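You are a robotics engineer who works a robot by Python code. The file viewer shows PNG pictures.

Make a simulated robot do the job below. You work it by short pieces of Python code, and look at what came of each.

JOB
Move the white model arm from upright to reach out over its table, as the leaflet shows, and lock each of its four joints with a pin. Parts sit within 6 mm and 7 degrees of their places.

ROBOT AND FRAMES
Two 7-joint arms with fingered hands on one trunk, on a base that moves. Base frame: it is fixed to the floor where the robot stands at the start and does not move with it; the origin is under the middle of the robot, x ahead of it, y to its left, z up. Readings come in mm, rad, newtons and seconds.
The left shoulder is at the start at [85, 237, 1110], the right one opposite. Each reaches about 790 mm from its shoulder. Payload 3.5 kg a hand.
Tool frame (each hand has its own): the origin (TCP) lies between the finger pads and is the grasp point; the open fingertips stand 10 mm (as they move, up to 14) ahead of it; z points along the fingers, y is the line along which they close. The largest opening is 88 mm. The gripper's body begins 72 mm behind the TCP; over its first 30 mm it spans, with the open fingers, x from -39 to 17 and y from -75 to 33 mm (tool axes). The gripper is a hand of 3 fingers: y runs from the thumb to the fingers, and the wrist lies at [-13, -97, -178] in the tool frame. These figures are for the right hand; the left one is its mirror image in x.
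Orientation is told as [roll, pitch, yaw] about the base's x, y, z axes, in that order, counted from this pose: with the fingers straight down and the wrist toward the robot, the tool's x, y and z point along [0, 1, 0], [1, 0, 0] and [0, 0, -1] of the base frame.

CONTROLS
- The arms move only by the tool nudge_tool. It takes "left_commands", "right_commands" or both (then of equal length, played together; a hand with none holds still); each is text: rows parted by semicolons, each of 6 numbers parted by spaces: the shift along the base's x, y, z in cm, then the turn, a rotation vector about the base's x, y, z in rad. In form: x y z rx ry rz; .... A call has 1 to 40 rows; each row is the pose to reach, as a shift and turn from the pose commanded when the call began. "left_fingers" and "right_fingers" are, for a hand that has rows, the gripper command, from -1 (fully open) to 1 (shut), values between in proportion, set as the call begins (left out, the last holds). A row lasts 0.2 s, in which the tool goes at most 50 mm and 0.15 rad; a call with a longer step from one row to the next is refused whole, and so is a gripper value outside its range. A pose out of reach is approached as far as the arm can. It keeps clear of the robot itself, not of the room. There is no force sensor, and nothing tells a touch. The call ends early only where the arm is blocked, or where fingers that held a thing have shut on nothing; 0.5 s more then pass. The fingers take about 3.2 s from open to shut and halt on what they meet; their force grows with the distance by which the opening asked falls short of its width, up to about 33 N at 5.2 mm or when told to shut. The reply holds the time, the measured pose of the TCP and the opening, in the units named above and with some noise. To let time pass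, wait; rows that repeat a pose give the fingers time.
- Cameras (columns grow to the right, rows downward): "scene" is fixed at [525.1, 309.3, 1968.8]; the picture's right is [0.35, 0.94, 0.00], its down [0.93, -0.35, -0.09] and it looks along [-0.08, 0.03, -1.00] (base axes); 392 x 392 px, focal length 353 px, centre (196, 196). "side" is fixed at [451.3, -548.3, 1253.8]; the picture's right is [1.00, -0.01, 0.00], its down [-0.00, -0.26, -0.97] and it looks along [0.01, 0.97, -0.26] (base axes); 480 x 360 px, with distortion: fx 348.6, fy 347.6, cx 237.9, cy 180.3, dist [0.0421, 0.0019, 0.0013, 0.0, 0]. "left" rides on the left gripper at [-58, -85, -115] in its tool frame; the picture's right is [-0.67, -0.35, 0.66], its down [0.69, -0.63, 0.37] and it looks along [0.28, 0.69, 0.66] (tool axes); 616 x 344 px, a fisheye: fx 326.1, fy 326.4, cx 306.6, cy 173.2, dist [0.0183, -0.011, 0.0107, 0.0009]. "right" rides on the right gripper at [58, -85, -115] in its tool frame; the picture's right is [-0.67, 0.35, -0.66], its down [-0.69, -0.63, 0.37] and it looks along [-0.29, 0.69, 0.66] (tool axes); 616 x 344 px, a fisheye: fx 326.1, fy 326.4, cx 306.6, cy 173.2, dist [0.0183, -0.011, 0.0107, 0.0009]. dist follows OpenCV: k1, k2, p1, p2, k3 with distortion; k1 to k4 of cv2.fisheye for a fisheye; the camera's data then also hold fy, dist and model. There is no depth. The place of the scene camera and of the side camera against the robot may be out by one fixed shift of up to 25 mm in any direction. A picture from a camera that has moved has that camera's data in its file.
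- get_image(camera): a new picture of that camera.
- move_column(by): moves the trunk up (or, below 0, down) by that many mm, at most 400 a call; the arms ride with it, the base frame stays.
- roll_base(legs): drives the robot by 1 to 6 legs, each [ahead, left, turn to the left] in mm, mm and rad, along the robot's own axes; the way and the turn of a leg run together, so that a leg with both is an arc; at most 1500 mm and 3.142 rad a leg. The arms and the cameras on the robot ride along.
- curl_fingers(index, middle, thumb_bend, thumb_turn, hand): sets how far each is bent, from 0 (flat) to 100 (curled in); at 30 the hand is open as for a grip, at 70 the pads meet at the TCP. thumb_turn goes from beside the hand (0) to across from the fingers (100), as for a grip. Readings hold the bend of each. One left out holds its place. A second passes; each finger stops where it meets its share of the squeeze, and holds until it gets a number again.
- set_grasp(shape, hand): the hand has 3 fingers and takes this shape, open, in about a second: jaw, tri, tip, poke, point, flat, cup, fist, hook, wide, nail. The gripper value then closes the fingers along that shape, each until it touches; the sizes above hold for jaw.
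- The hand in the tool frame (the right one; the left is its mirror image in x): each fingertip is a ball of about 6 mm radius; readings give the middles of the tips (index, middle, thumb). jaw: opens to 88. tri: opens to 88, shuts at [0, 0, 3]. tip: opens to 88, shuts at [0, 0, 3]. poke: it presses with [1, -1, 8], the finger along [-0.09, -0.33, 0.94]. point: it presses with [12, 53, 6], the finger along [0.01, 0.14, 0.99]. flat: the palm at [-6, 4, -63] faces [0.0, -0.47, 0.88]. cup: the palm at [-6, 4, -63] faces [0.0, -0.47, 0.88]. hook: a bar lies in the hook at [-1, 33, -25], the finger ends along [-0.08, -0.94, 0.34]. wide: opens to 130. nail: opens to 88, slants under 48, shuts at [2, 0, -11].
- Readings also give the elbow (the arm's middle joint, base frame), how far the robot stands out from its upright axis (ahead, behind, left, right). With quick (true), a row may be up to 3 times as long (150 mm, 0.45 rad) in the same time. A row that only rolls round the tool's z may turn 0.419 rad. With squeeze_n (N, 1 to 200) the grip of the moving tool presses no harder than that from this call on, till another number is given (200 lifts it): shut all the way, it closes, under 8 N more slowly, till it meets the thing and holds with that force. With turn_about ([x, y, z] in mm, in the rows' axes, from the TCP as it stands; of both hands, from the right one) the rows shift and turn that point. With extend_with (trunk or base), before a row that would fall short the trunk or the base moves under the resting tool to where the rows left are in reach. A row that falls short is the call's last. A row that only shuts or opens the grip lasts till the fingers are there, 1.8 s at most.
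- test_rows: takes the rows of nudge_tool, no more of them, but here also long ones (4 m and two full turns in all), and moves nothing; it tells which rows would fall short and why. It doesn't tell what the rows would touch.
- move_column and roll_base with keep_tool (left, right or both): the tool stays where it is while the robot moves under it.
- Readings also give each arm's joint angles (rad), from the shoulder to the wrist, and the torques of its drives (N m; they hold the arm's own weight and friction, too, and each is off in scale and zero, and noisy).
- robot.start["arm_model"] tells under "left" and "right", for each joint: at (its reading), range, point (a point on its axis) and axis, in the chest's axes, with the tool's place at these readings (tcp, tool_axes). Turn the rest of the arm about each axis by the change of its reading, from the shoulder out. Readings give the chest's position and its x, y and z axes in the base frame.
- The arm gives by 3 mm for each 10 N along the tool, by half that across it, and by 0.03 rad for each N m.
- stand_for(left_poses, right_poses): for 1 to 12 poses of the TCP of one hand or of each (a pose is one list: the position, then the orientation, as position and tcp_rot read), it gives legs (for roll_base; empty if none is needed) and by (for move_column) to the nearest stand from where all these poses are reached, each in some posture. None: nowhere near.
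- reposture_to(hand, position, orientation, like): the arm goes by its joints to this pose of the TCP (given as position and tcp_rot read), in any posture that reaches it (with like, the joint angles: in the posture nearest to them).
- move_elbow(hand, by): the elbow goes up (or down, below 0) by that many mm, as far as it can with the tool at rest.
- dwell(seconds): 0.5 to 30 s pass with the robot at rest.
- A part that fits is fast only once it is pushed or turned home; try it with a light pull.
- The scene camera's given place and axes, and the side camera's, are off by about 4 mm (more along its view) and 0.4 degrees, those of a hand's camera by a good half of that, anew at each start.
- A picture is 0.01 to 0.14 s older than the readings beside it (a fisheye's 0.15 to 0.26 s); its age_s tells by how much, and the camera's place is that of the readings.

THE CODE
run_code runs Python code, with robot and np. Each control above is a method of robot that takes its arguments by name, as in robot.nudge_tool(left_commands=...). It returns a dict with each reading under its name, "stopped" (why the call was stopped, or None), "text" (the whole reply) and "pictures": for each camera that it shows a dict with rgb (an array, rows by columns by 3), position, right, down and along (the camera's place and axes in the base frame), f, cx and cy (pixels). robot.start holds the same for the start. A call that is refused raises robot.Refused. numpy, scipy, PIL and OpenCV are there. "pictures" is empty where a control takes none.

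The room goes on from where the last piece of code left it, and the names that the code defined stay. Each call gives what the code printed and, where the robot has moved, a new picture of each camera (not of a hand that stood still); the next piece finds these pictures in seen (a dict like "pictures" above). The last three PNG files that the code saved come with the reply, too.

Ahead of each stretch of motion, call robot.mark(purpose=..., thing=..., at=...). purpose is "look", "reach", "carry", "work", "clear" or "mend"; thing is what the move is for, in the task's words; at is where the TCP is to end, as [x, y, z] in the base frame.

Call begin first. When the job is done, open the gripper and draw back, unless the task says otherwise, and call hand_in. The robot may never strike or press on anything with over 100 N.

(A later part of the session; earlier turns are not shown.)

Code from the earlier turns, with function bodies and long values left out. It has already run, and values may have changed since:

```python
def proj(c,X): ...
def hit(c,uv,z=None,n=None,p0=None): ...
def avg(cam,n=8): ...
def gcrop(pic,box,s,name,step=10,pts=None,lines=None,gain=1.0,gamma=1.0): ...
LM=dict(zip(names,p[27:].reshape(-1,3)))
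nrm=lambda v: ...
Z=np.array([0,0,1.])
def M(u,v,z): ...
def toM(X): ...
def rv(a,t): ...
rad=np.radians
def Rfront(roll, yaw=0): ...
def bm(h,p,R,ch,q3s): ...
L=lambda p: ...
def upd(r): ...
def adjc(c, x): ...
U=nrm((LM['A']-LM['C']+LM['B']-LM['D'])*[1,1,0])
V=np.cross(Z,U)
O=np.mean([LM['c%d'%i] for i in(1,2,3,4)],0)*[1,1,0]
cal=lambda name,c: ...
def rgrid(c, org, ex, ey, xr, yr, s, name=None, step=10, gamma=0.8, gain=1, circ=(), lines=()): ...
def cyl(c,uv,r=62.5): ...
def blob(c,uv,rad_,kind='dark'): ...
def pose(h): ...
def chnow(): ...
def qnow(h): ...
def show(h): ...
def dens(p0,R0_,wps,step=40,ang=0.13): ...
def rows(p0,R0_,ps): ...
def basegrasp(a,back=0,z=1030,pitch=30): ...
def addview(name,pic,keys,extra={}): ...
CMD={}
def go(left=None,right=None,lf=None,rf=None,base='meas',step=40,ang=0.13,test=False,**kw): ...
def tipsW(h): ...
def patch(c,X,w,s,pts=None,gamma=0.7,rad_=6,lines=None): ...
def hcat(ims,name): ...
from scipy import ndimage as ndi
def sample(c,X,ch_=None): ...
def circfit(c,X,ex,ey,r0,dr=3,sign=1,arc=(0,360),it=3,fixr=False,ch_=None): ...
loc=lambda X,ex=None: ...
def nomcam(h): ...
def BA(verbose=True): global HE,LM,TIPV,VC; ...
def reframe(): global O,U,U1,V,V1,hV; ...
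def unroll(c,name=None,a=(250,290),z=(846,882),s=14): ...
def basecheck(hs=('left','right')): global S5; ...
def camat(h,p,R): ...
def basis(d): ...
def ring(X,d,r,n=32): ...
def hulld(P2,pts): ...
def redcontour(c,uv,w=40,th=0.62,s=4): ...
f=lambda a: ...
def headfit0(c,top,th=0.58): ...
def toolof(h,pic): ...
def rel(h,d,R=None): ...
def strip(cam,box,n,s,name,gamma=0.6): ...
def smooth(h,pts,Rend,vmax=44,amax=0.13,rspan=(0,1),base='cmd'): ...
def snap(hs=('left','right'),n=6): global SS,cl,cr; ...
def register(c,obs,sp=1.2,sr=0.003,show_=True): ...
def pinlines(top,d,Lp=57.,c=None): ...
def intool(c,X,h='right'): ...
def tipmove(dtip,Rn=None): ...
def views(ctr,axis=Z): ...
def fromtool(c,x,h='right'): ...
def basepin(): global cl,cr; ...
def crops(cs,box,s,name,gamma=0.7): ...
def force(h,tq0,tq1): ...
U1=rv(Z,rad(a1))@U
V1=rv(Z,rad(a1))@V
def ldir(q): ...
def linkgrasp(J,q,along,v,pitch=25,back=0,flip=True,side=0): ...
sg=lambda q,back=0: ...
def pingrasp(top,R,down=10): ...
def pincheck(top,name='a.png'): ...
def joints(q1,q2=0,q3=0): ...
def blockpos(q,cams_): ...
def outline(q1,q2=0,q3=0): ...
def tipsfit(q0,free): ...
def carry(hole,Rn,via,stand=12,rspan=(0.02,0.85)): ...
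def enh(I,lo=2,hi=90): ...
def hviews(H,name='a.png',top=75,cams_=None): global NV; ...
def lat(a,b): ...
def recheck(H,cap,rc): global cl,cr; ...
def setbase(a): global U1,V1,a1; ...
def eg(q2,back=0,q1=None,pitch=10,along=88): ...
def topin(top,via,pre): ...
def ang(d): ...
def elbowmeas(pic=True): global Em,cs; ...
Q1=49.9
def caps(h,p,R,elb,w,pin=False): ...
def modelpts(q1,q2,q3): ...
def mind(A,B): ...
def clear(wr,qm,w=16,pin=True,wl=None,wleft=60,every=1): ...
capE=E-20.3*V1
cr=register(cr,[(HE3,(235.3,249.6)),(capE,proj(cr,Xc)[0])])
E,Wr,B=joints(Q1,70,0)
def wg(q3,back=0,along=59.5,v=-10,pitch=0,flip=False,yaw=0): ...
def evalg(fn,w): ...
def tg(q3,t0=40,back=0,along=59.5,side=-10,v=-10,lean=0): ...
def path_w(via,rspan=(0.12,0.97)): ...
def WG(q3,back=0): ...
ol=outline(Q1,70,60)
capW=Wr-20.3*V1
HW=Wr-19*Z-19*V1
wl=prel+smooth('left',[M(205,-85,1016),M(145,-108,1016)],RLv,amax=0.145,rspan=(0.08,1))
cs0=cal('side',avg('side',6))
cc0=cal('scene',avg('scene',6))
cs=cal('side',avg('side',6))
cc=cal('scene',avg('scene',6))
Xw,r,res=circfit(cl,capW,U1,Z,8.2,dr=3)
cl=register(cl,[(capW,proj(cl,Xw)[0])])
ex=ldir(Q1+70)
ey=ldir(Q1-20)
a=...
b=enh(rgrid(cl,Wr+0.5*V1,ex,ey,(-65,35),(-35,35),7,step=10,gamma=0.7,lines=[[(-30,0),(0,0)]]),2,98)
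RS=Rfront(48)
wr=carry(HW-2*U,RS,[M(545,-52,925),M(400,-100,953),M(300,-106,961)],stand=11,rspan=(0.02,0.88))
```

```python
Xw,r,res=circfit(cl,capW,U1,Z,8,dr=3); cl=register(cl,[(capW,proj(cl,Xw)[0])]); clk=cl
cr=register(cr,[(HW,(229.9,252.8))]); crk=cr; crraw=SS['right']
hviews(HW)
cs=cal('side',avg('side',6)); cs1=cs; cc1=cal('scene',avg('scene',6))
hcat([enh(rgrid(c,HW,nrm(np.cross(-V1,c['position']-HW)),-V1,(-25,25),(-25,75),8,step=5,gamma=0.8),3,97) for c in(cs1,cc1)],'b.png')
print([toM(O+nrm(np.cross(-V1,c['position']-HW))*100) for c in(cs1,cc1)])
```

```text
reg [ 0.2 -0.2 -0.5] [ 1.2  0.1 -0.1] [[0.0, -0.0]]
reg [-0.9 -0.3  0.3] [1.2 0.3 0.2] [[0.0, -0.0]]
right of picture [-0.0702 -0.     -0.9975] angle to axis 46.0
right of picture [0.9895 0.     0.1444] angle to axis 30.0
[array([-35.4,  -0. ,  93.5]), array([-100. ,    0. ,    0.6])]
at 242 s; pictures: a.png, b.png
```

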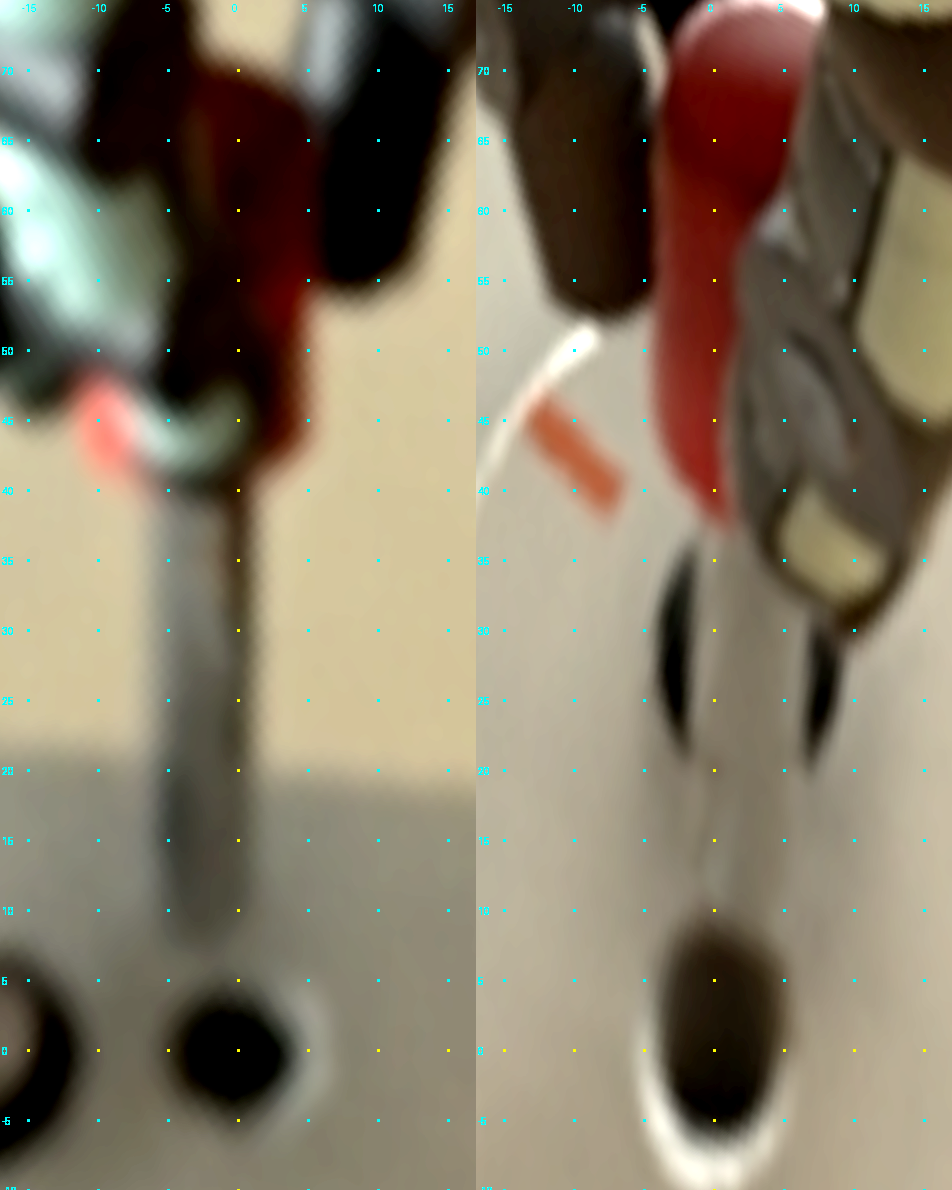

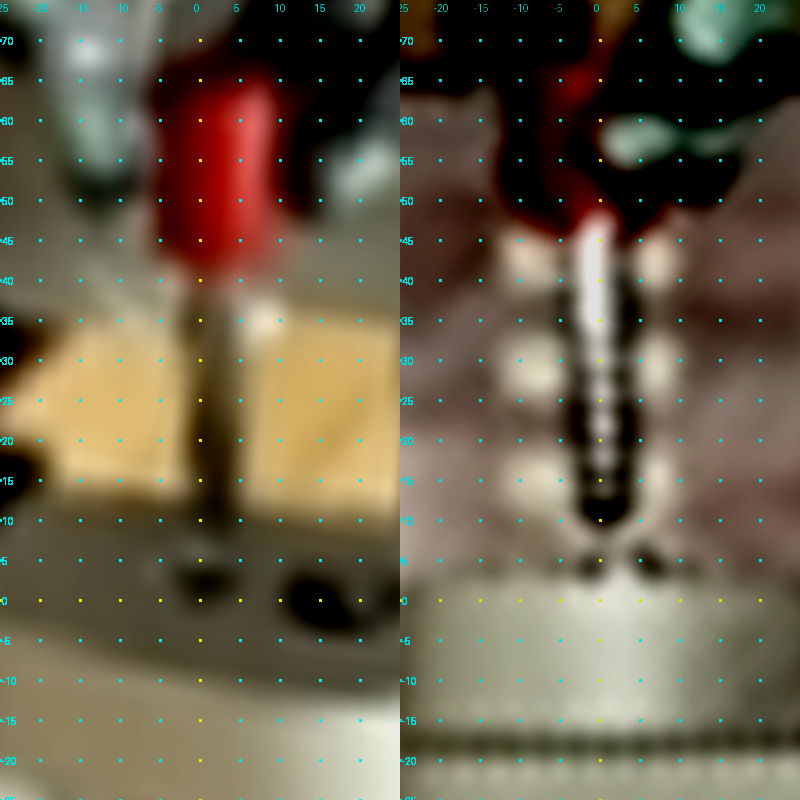

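```python
from scipy.optimize import least_squares
def shift(a,b,box):
    A=a['rgb'].astype(float).mean(2); Bm=ndi.spline_filter(b['rgb'].astype(float).mean(2)); yy,xx=np.mgrid[box[1]:box[3],box[0]:box[2]]
    s=least_squares(lambda x:(x[2]*ndi.map_coordinates(Bm,[yy+x[1],xx+x[0]],prefilter=False)+x[3]-A[yy,xx]).ravel(),[0.01,0.01,1,0],loss='soft_l1',f_scale=5,diff_step=None); return s.x[:2].round(2)
def moved():
    global cs,cc
    cs=cal('side',avg('side',5)); cc=cal('scene',avg('scene',5))
    print('side px',shift(cs1,cs,(250,175,272,240)),'scene px',shift(cc1,cc,(184,215,205,235)))
d=-lat(-2.2,2.0); print(toM(O+d))
w=[rel('right',0.7*d+1.5*V1),rel('right',d+4*V1),rel('right',d+8*V1),rel('right',d+13*V1),rel('right',d+19*V1-0.2*U),rel('right',d+22*V1-0.3*U)]
robot.mark(purpose='carry',thing='pin for the wrist joint',at=L(HW-14*V1))
go(right=w,base='cmd')
snap(n=5); cl=dict(clk,rgb=cl['rgb']); moved()
hviews(HW)
gcrop(cr,(190,180,330,310),8,'b.png',gamma=0.7,pts=[HW,capW])
```

```text
[-1.7 -0.  -2.1]
t 243.9 stopped: None
right [265.4 -56.3 959.8] z [ 0.006  1.    -0.004] y [-0.669  0.007  0.743] open 8.6 q [0.126, 0.016, -0.054, 1.681, -0.949, 0.583, -0.054] elb [ 356. -525.  888.]
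   tips [[5.3, 6.4, 2.8], [-8.8, 9.7, 2.0], [0.4, -12.3, 1.7]] bend [70.0, 67.0, 65.0, 100.0] tq [5.28, 0.14, -0.73, 6.17, 0.33, 0.22, 0.08]
   off target [1.7 0.7 0.3] [-3.9  0.3 -6.2] rows 6
["right joints allow a turn about the tool's z of: [0.349, -3.316]"]
side px [0.   0.01] scene px [ 0.01 -0.01]
right of picture [-0.0702 -0.     -0.9975] angle to axis 46.0
right of picture [0.9911 0.     0.1334] angle to axis 34.0
at 244 s; pictures: scene, right, side, a.png, b.png
```

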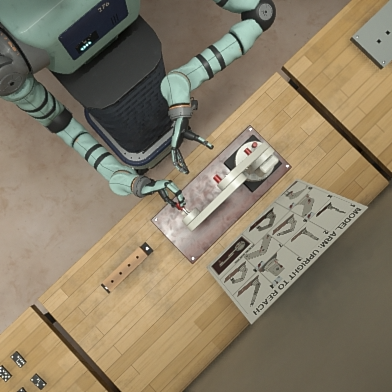

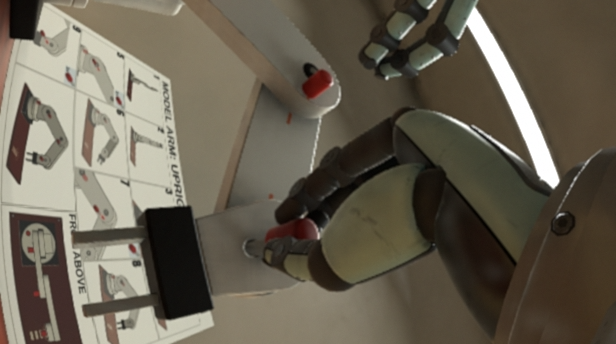

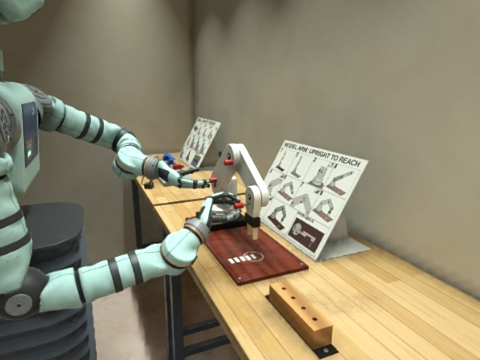

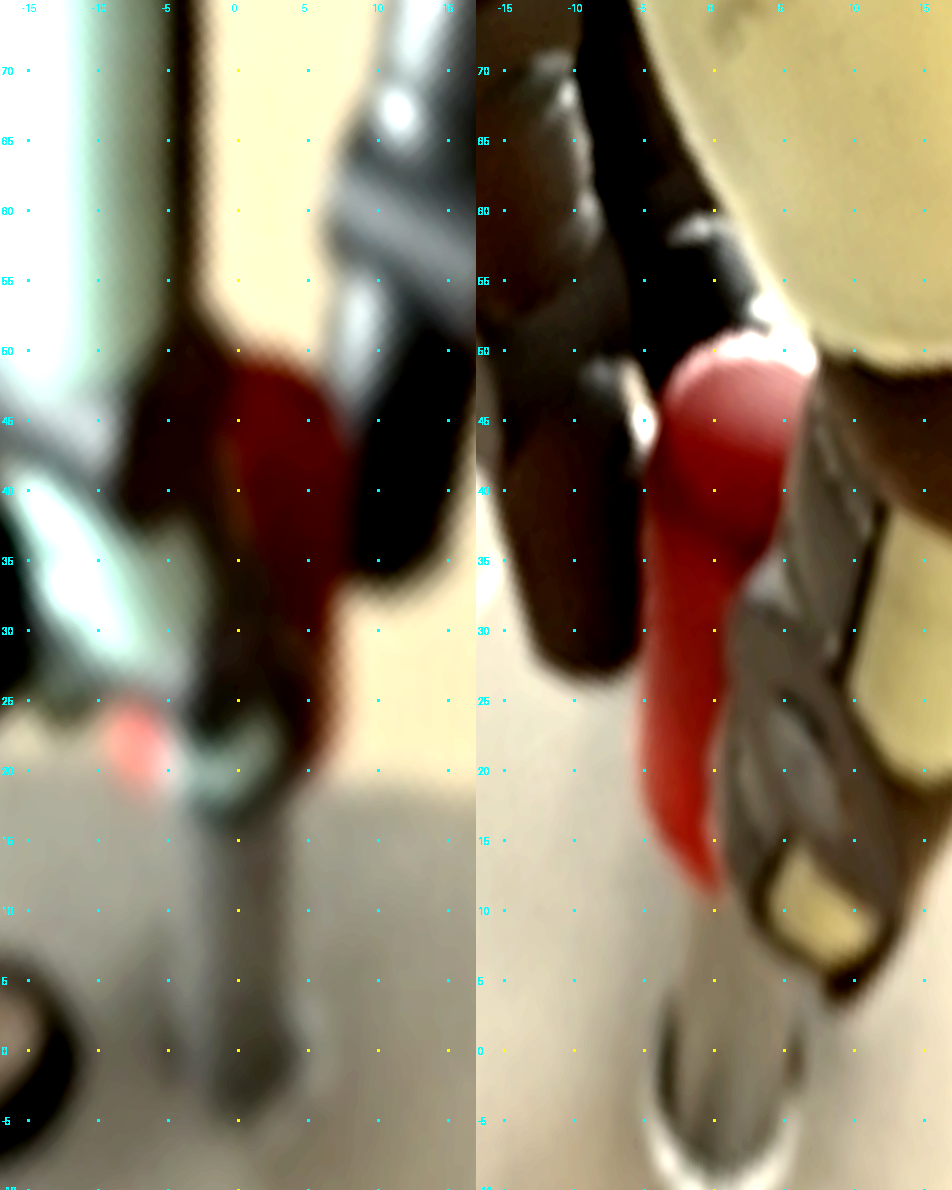

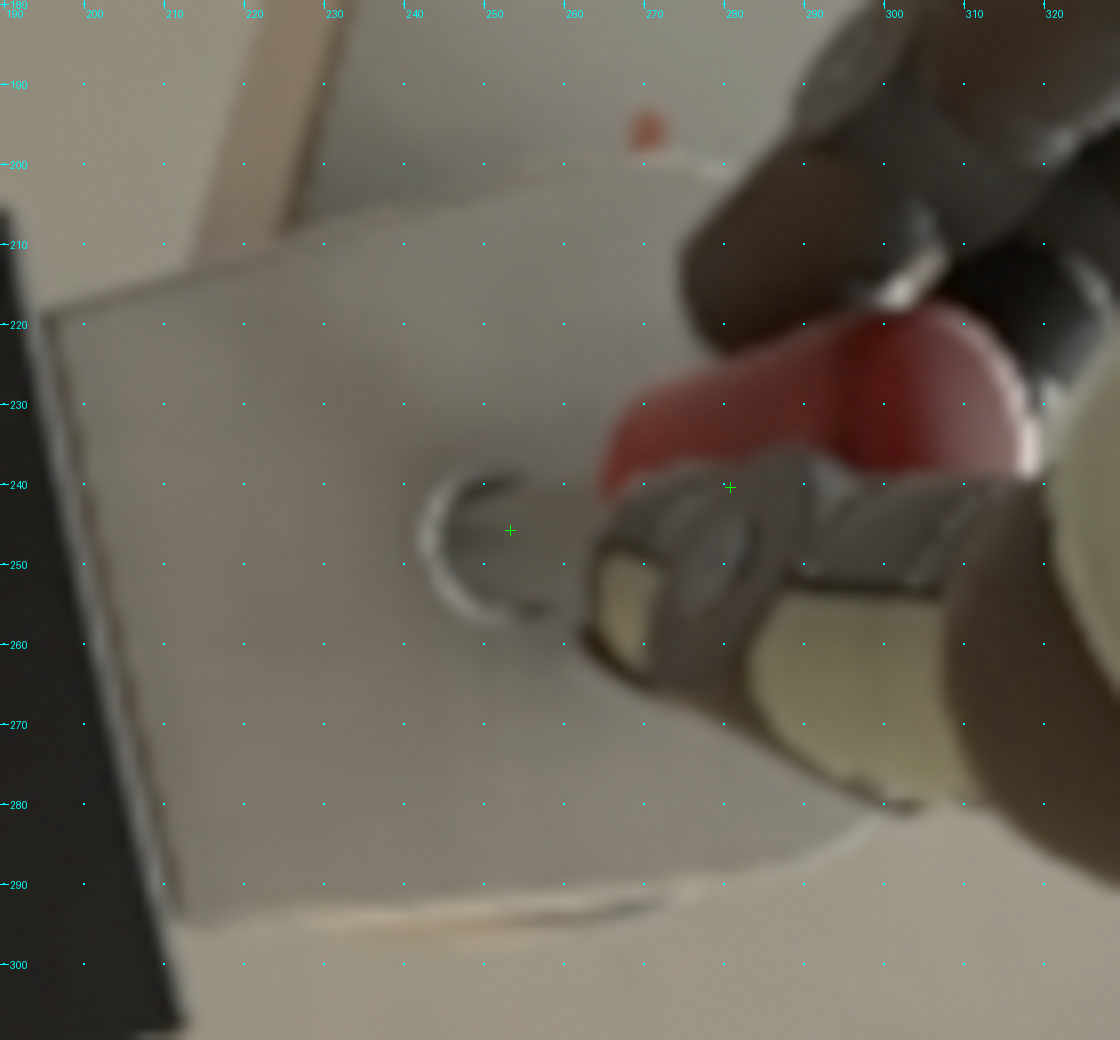

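```python
w=[rel('right',k*V1-0.035*k*U) for k in(3,7,11,14)]
robot.mark(purpose='carry',thing='pin for the wrist joint',at=L(HW-14*V1))
go(right=w,base='cmd')
snap(n=5); cl=dict(clk,rgb=cl['rgb']); moved()
hviews(HW,top=45)
hcat([enh(rgrid(c,HW,nrm(np.cross(-V1,c['position']-HW)),-V1,(-25,25),(-25,50),8,step=5,gamma=0.8),3,97) for c in(cs,cc)],'b.png')
```

```text
t 245.2 stopped: None
right [265.5 -42.9 959.5] z [ 0.005  1.    -0.005] y [-0.669  0.007  0.743] open 8.7 q [0.171, 0.014, -0.042, 1.632, -0.944, 0.586, -0.061] elb [ 353. -510.  894.]
   tips [[5.3, 6.4, 2.8], [-9.0, 9.0, 3.3], [0.4, -12.3, 1.7]] bend [70.0, 67.0, 64.0, 100.0] tq [6.99, 0.12, -0.09, 5.79, 0.4, 0.25, 0.01]
   off target [2.3 0.1 0. ] [-5.2  0.3 -4.7] rows 4
["right joints allow a turn about the tool's z of: [0.349, -0.698]"]
side px [0.27 0.  ] scene px [0.35 0.21]
right of picture [-0.0702 -0.     -0.9975] angle to axis 46.0
right of picture [0.9927 0.     0.1206] angle to axis 37.0
at 245 s; pictures: scene, right, side, a.png, b.png
```

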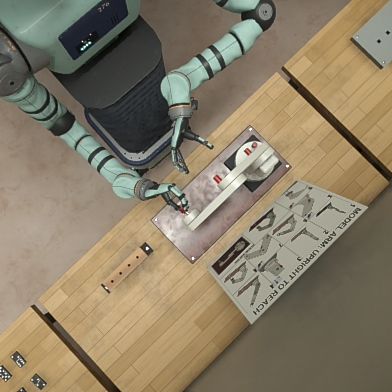

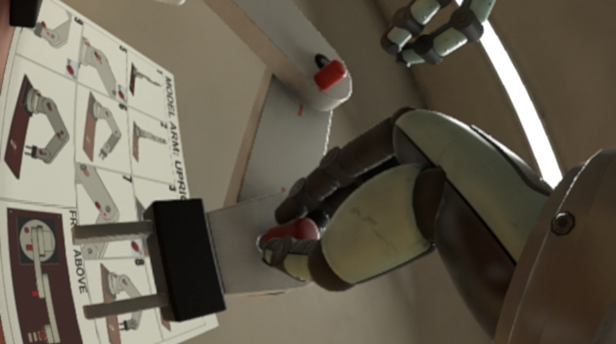

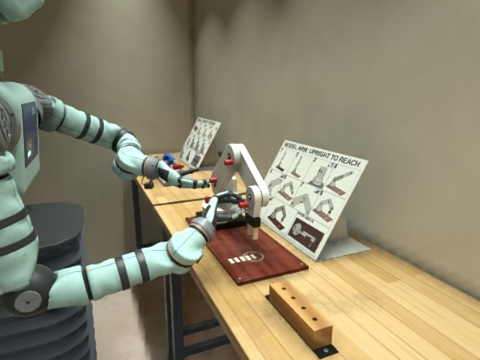

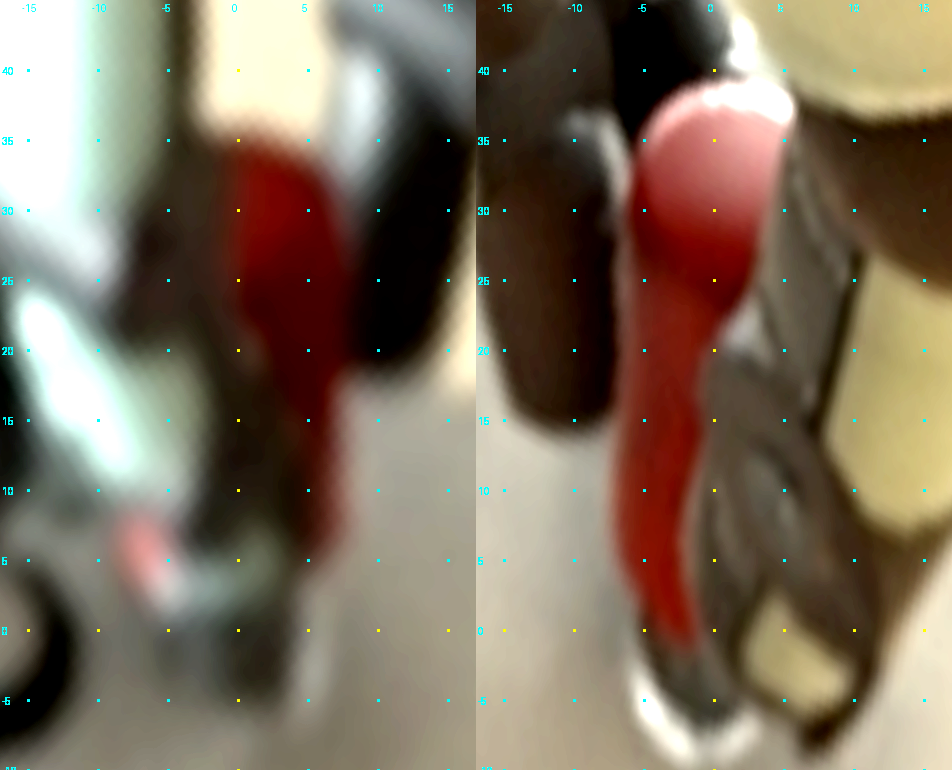

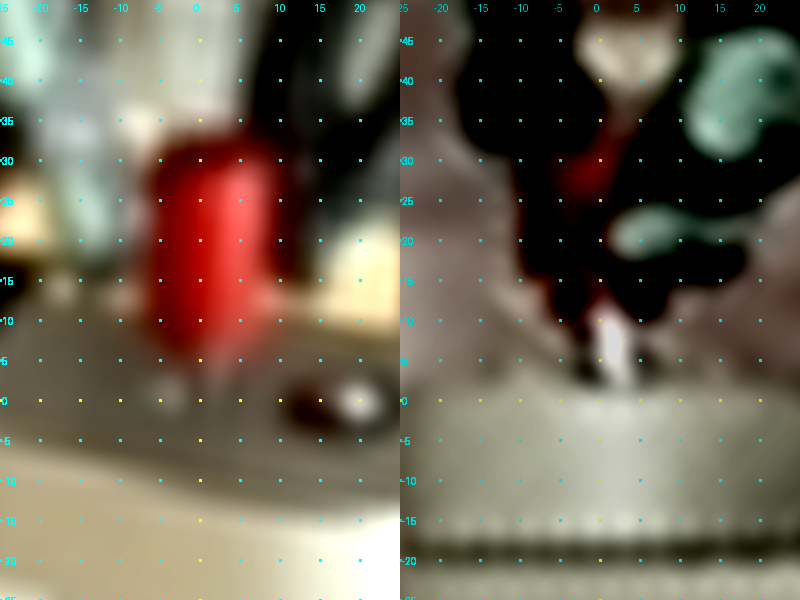

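```python
crA=cr; clA=cl
w=[rel('right',k*V1) for k in(2,4)]
robot.mark(purpose='work',thing='pin for the wrist joint',at=L(HW-14*V1))
go(right=w,base='cmd')
snap(n=5); cl=dict(clk,rgb=cl['rgb']); moved()
hviews(HW,top=45)
hcat([enh(rgrid(c,HW,nrm(np.cross(-V1,c['position']-HW)),-V1,(-25,25),(-25,50),8,step=5,gamma=0.8),3,97) for c in(cs,cc)],'b.png')
crops([crA,cr],(230,195,330,295),7,'c.png')
```

```text
t 245.9 stopped: None
right [265.1 -38.4 960.2] z [ 0.005  1.    -0.005] y [-0.669  0.007  0.743] open 8.7 q [0.183, 0.012, -0.038, 1.616, -0.942, 0.59, -0.066] elb [ 355. -509.  892.]
   tips [[5.3, 6.4, 2.8], [-9.0, 9.0, 3.3], [0.4, -12.3, 1.7]] bend [70.0, 67.0, 64.0, 100.0] tq [6.46, 0.18, -0.48, 5.84, 0.33, 0.25, 0.07]
   off target [1.9 0.6 0.7] [-5.2  0.3 -4.7] rows 2
["right joints allow a turn about the tool's z of: [0.349, -0.698]"]
side px [ 1.23 -0.1 ] scene px [0.97 1.03]
right of picture [-0.0702 -0.     -0.9975] angle to axis 46.0
right of picture [ 0.9939 -0.      0.1107] angle to axis 38.0
at 246 s; pictures: scene, right, side, a.png, b.png, c.png
```

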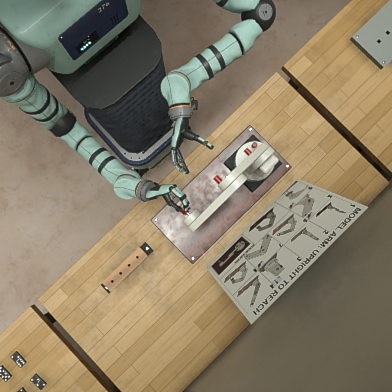

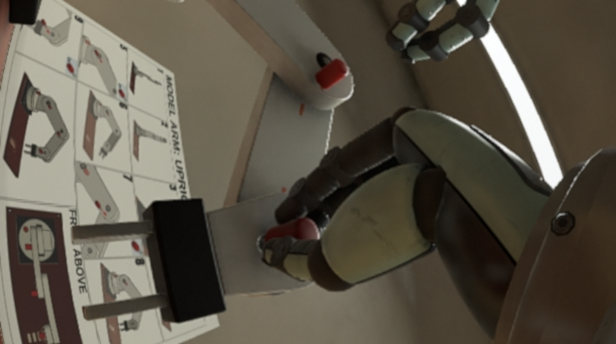

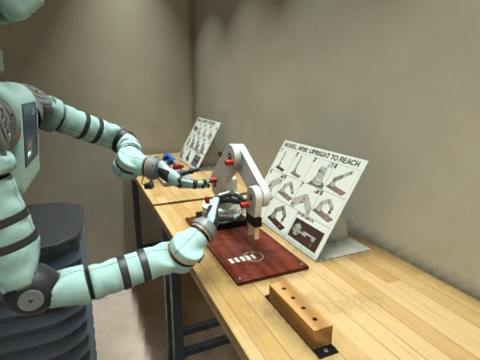

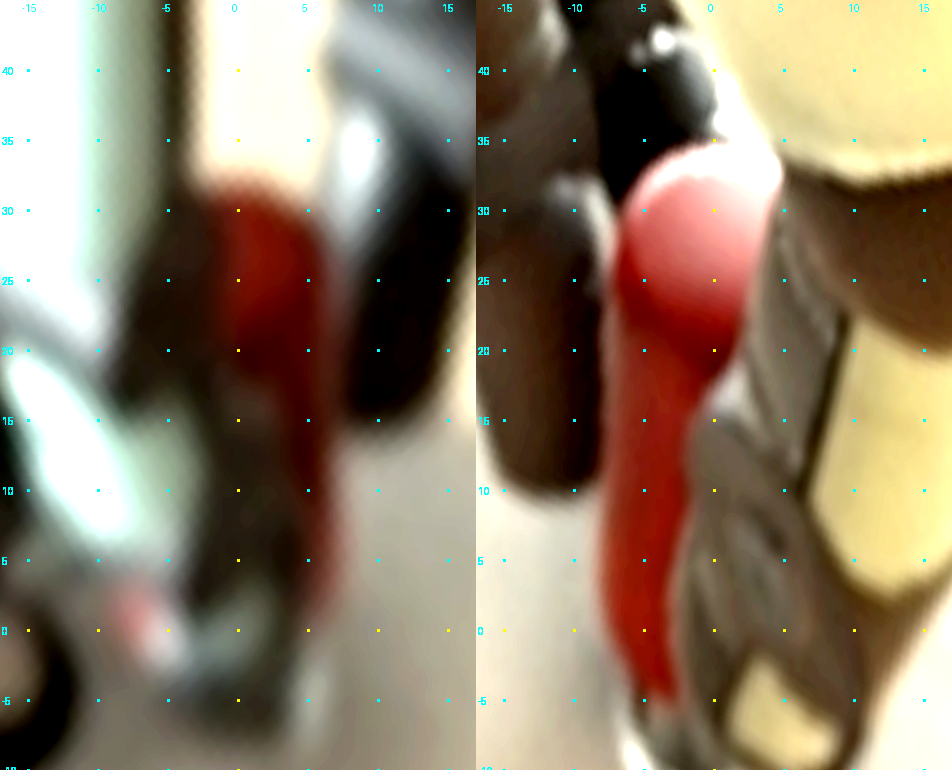

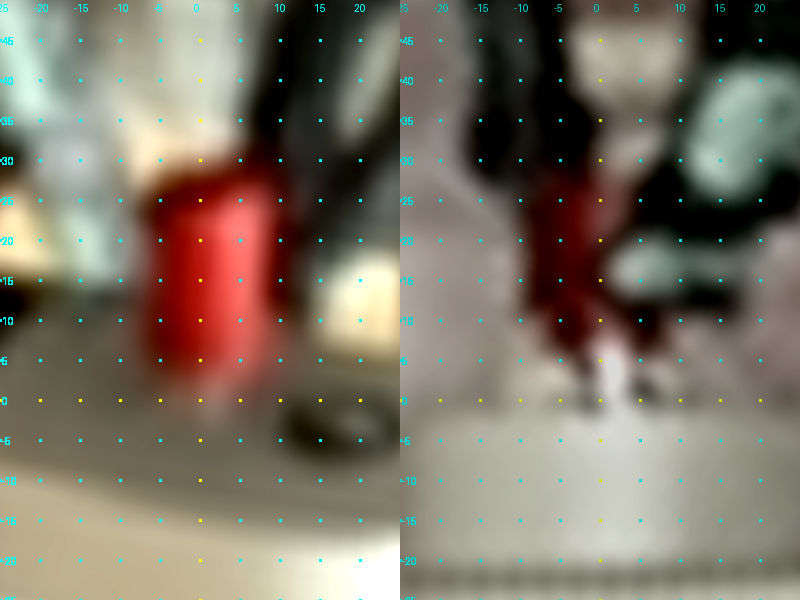

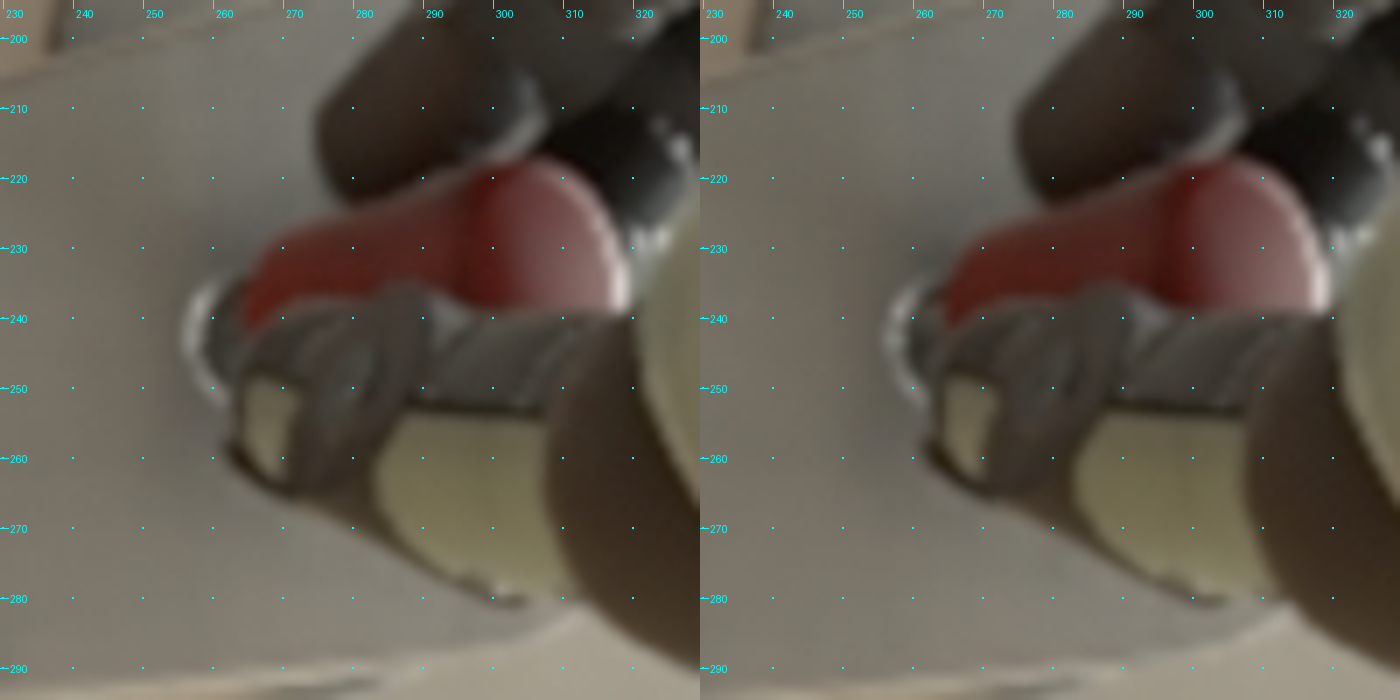

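```python
w=[rel('right',-k*V1) for k in(2,4)]
robot.mark(purpose='mend',thing='pin for the wrist joint',at=L(w[-1][0]))
go(right=w,base='cmd')
snap(n=4); cl=dict(clk,rgb=cl['rgb']); moved()
crops([crA,cr],(230,195,330,295),7,'c.png')
```

```text
t 246.5 stopped: None
right [264.5 -42.3 959.7] z [ 0.005  1.    -0.005] y [-0.669  0.007  0.743] open 8.7 q [0.169, 0.016, -0.042, 1.63, -0.942, 0.588, -0.063] elb [ 358. -511.  892.]
   tips [[5.3, 6.4, 2.8], [-9.0, 9.0, 3.3], [0.4, -12.3, 1.7]] bend [70.0, 67.0, 64.0, 100.0] tq [6.19, 0.0, -0.32, 5.52, 0.34, 0.36, 0.0]
   off target [1.2 0.7 0.2] [-5.2  0.3 -4.7] rows 2
["right joints allow a turn about the tool's z of: [0.349, -0.698]"]
side px [ 1.2  -0.08] scene px [0.97 1.02]
at 247 s; pictures: scene, right, side, c.png
```

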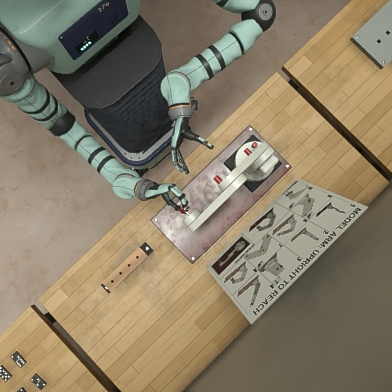

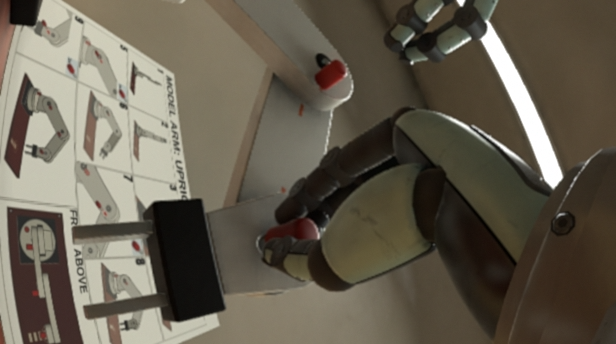

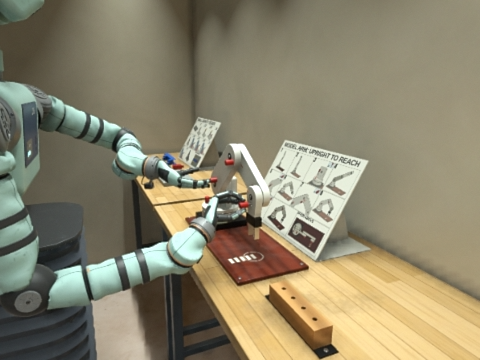

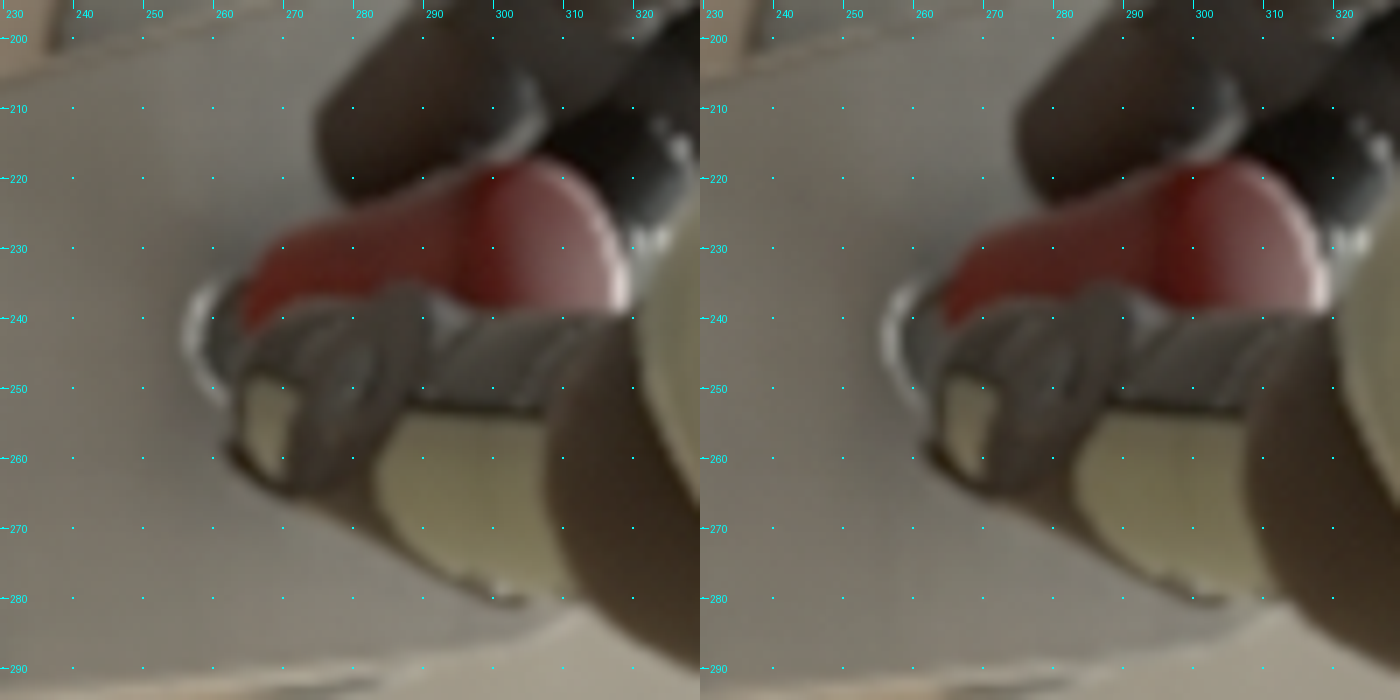

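```python
crB=cr
T=[];P=[]
for i in range(10):
    r=robot.get_image(camera='right'); T.append(r.get('right_joint torques')); P.append(r.get('right_position')); print(r.get('t'),r['pictures']['right'].get('age_s'),r.get('right_position'),r.get('right_joint torques'))
snap(n=4); cl=dict(clk,rgb=cl['rgb']); moved()
print('leaflet shift in right cam vs crA',shift(crA,cr,(10,60,150,190)),'vs crB',shift(crB,cr,(10,60,150,190)))
print('block shift vs crA',shift(crA,cr,(150,205,250,290)))
print('expected leaflet px for +4V', proj(cr,hit(cr,(80,125),n=V,p0=M(0,180,0))-4*V)-[80,125])
print('left cam: hand',shift(clA,cl,(270,90,325,140)),'link',shift(clA,cl,(355,60,420,130)))
```

```text
None 0.229 None None
None 0.229 None None
None 0.229 None None
None 0.229 None None
None 0.229 None None
None 0.229 None None
None 0.229 None None
None 0.229 None None
None 0.229 None None
None 0.229 None None
side px [ 1.2  -0.08] scene px [0.97 1.02]
leaflet shift in right cam vs crA [ 0.47 -0.98] vs crB [ 0. -0.]
block shift vs crA [-0.11  0.36]
expected leaflet px for +4V [[ 0.3642 -1.7865]]
left cam: hand [1.86 0.6 ] link [1.43 1.36]
at 247 s; pictures: none, as the robot has not moved
```

```python
w=[rel('right',-k*V1) for k in(1.8,3.5)]
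robot.mark(purpose='mend',thing='pin for the wrist joint',at=L(w[-1][0]))
go(right=w,base='cmd')
snap(n=4); cl=dict(clk,rgb=cl['rgb']); moved()
print('leaflet shift in right cam vs crA',shift(crA,cr,(10,60,150,190)),'block',shift(crA,cr,(150,205,250,290)))
crops([crA,cr],(230,195,330,295),7,'c.png')
```

```text
t 247.3 stopped: None
right [264.7 -46.2 959.3] z [ 0.005  1.    -0.005] y [-0.669  0.007  0.743] open 8.7 q [0.161, 0.014, -0.045, 1.641, -0.942, 0.586, -0.065] elb [ 352. -513.  892.]
   tips [[5.3, 6.4, 2.8], [-9.0, 9.0, 3.3], [0.4, -12.3, 1.7]] bend [70.0, 67.0, 64.0, 100.0] tq [5.71, 0.21, -0.81, 5.98, 0.31, 0.28, 0.08]
   off target [ 1.5  0.3 -0.2] [-5.2  0.3 -4.7] rows 2
["right joints allow a turn about the tool's z of: [0.349, -0.698]"]
side px [ 1.19 -0.05] scene px [0.97 1.02]
leaflet shift in right cam vs crA [0.82 1.2 ] block [-1.41  3.05]
at 247 s; pictures: scene, side, c.png
```

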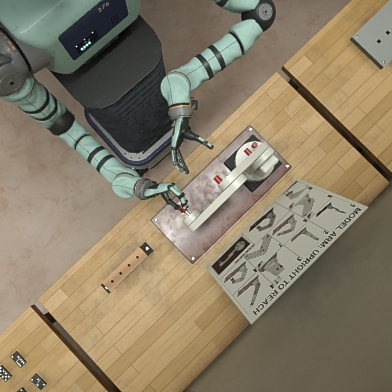

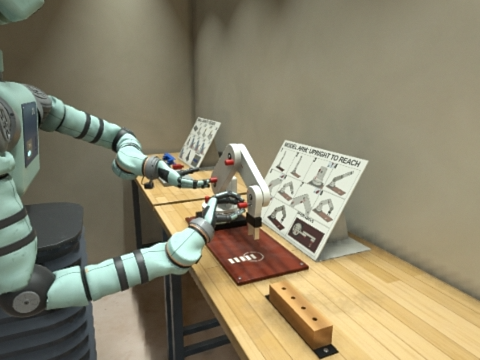

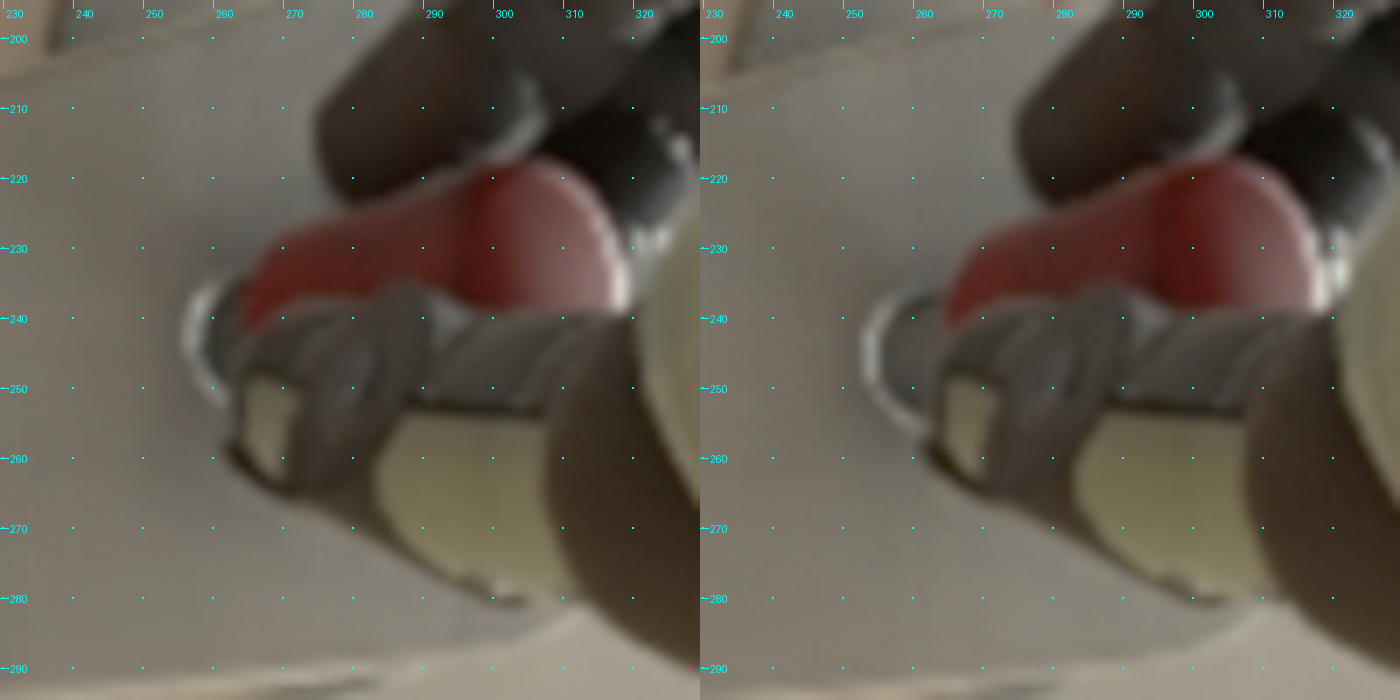

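```python
p0,R0=CMD['right']; piv=p0+28*V1
Q=rv(Z,rad(-2.0))@rv(U,rad(0.5)); R1=Q@R0; p1=piv+Q@(p0-piv)+0.5*U; print(toM(O+p1-p0),toM(O+100*R1[:,2]))
w=[(p1+k*V1,R1) for k in(1,3.5,6,8,9.8)]
robot.mark(purpose='mend',thing='pin for the wrist joint',at=L(w[-1][0]+6*V1))
go(right=w,base='cmd',squeeze_n=3)
snap(n=4); cl=dict(clk,rgb=cl['rgb']); moved()
print('leaflet shift in right cam vs crA',shift(crA,cr,(10,60,150,190)),'block',shift(crA,cr,(150,205,250,290)))
crops([crA,cr],(230,195,330,295),7,'c.png')
hcat([enh(rgrid(c,HW,nrm(np.cross(-V1,c['position']-HW)),-V1,(-25,25),(-25,50),8,step=5,gamma=0.8),3,97) for c in(cs,cc,cl)],'b.png')
```

```text
[-0.5  0.  -0.2] [ 3.5 99.9  0.9]
t 248.5 stopped: None
right [264.3 -37.1 958.1] z [-0.906  0.029  0.422] y [-0.307 -0.731 -0.61 ] open 8.2 q [0.187, -0.024, -0.021, 1.602, -0.939, 0.597, -0.119] elb [ 343. -503.  892.]
   tips [[4.7, 8.2, 4.5], [-8.9, 10.3, 2.7], [1.2, -13.5, 2.5]] bend [68.0, 66.0, 65.0, 100.0] tq [6.33, -0.21, -0.77, 5.83, 0.28, 0.26, 0.09]
   off target [ 1.6 -0.4 -1.1] [1348.9 -935.1  877.3] rows 5
["right joints allow a turn about the tool's z of: [0.175, -2.793]"]
side px [ 1.21 -0.  ] scene px [0.96 1.03]
leaflet shift in right cam vs crA [ 0.46 -9.71] block [ 5.15 -0.39]
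at 249 s; pictures: scene, right, side, c.png, b.png
```

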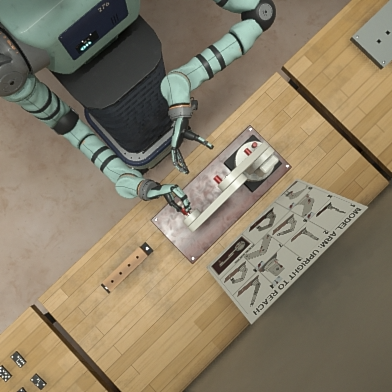

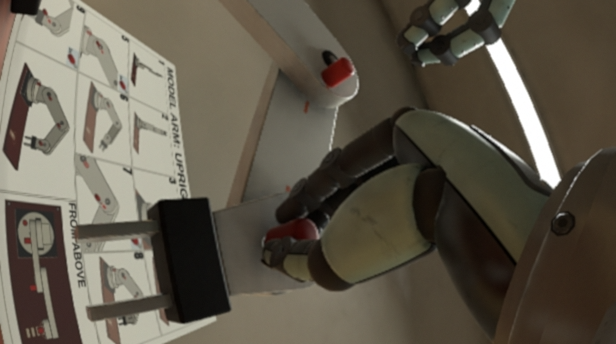

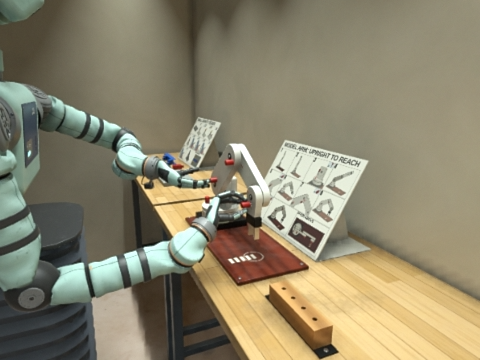

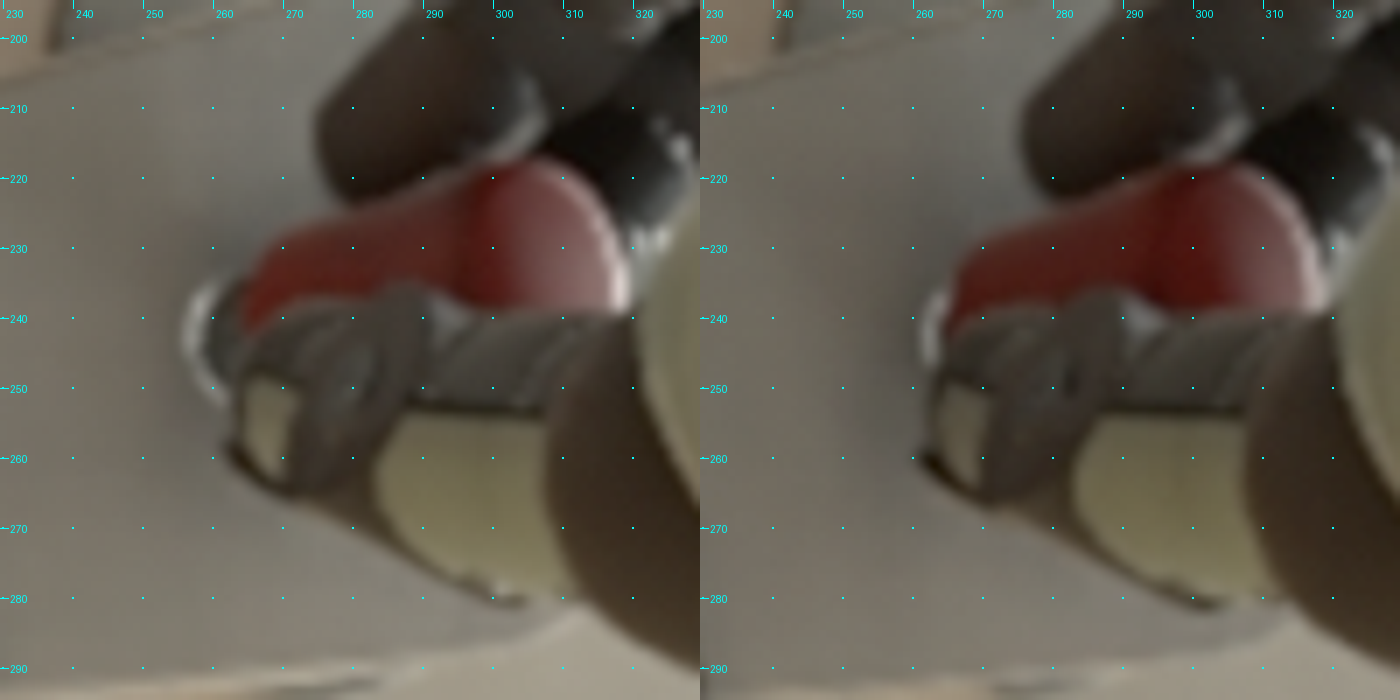

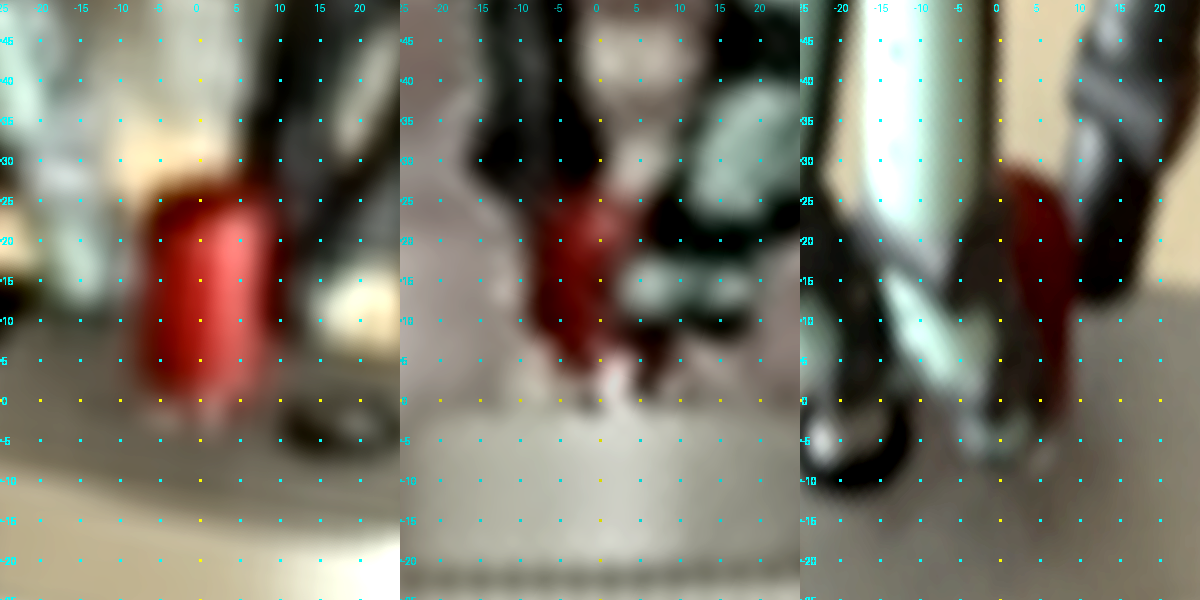

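```python
import types,re
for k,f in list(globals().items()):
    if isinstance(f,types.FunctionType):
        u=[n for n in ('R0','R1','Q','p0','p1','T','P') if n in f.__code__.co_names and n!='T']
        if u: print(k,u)
R0=np.array([[0,1,0],[1,0,0],[0,0,-1.]]); show('right')
w=[rel('right',k*V1+0.06*k*Z) for k in(2.3,4.3,5.7)]
robot.mark(purpose='work',thing='pin for the wrist joint',at=L(w[-1][0]))
go(right=w,base='cmd')
crB=cr; snap(n=4); cl=dict(clk,rgb=cl['rgb']); moved()
print('block',shift(crB,cr,(150,205,250,290)))
crops([crB,cr],(230,195,330,295),7,'c.png')
hcat([enh(rgrid(c,HW,nrm(np.cross(-V1,c['position']-HW)),-V1,(-25,25),(-25,50),8,step=5,gamma=0.8),3,97) for c in(cs,cc,cl)],'b.png')
```

```text
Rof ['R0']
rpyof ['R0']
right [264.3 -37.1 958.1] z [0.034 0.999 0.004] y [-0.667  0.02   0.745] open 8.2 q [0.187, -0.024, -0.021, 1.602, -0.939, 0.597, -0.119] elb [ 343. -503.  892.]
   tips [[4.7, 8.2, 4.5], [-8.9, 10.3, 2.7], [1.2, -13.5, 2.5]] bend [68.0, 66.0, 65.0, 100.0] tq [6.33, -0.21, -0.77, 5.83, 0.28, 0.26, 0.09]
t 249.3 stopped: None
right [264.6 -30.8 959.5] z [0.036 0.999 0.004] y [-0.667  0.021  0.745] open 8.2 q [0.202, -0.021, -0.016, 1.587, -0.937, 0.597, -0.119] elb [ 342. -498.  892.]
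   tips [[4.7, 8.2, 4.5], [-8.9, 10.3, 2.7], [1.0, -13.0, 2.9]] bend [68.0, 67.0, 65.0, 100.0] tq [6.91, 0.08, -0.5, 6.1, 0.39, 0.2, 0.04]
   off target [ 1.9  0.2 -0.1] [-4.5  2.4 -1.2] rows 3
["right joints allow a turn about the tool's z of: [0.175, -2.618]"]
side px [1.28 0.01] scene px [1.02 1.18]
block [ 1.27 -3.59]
at 249 s; pictures: scene, right, side, c.png, b.png
```

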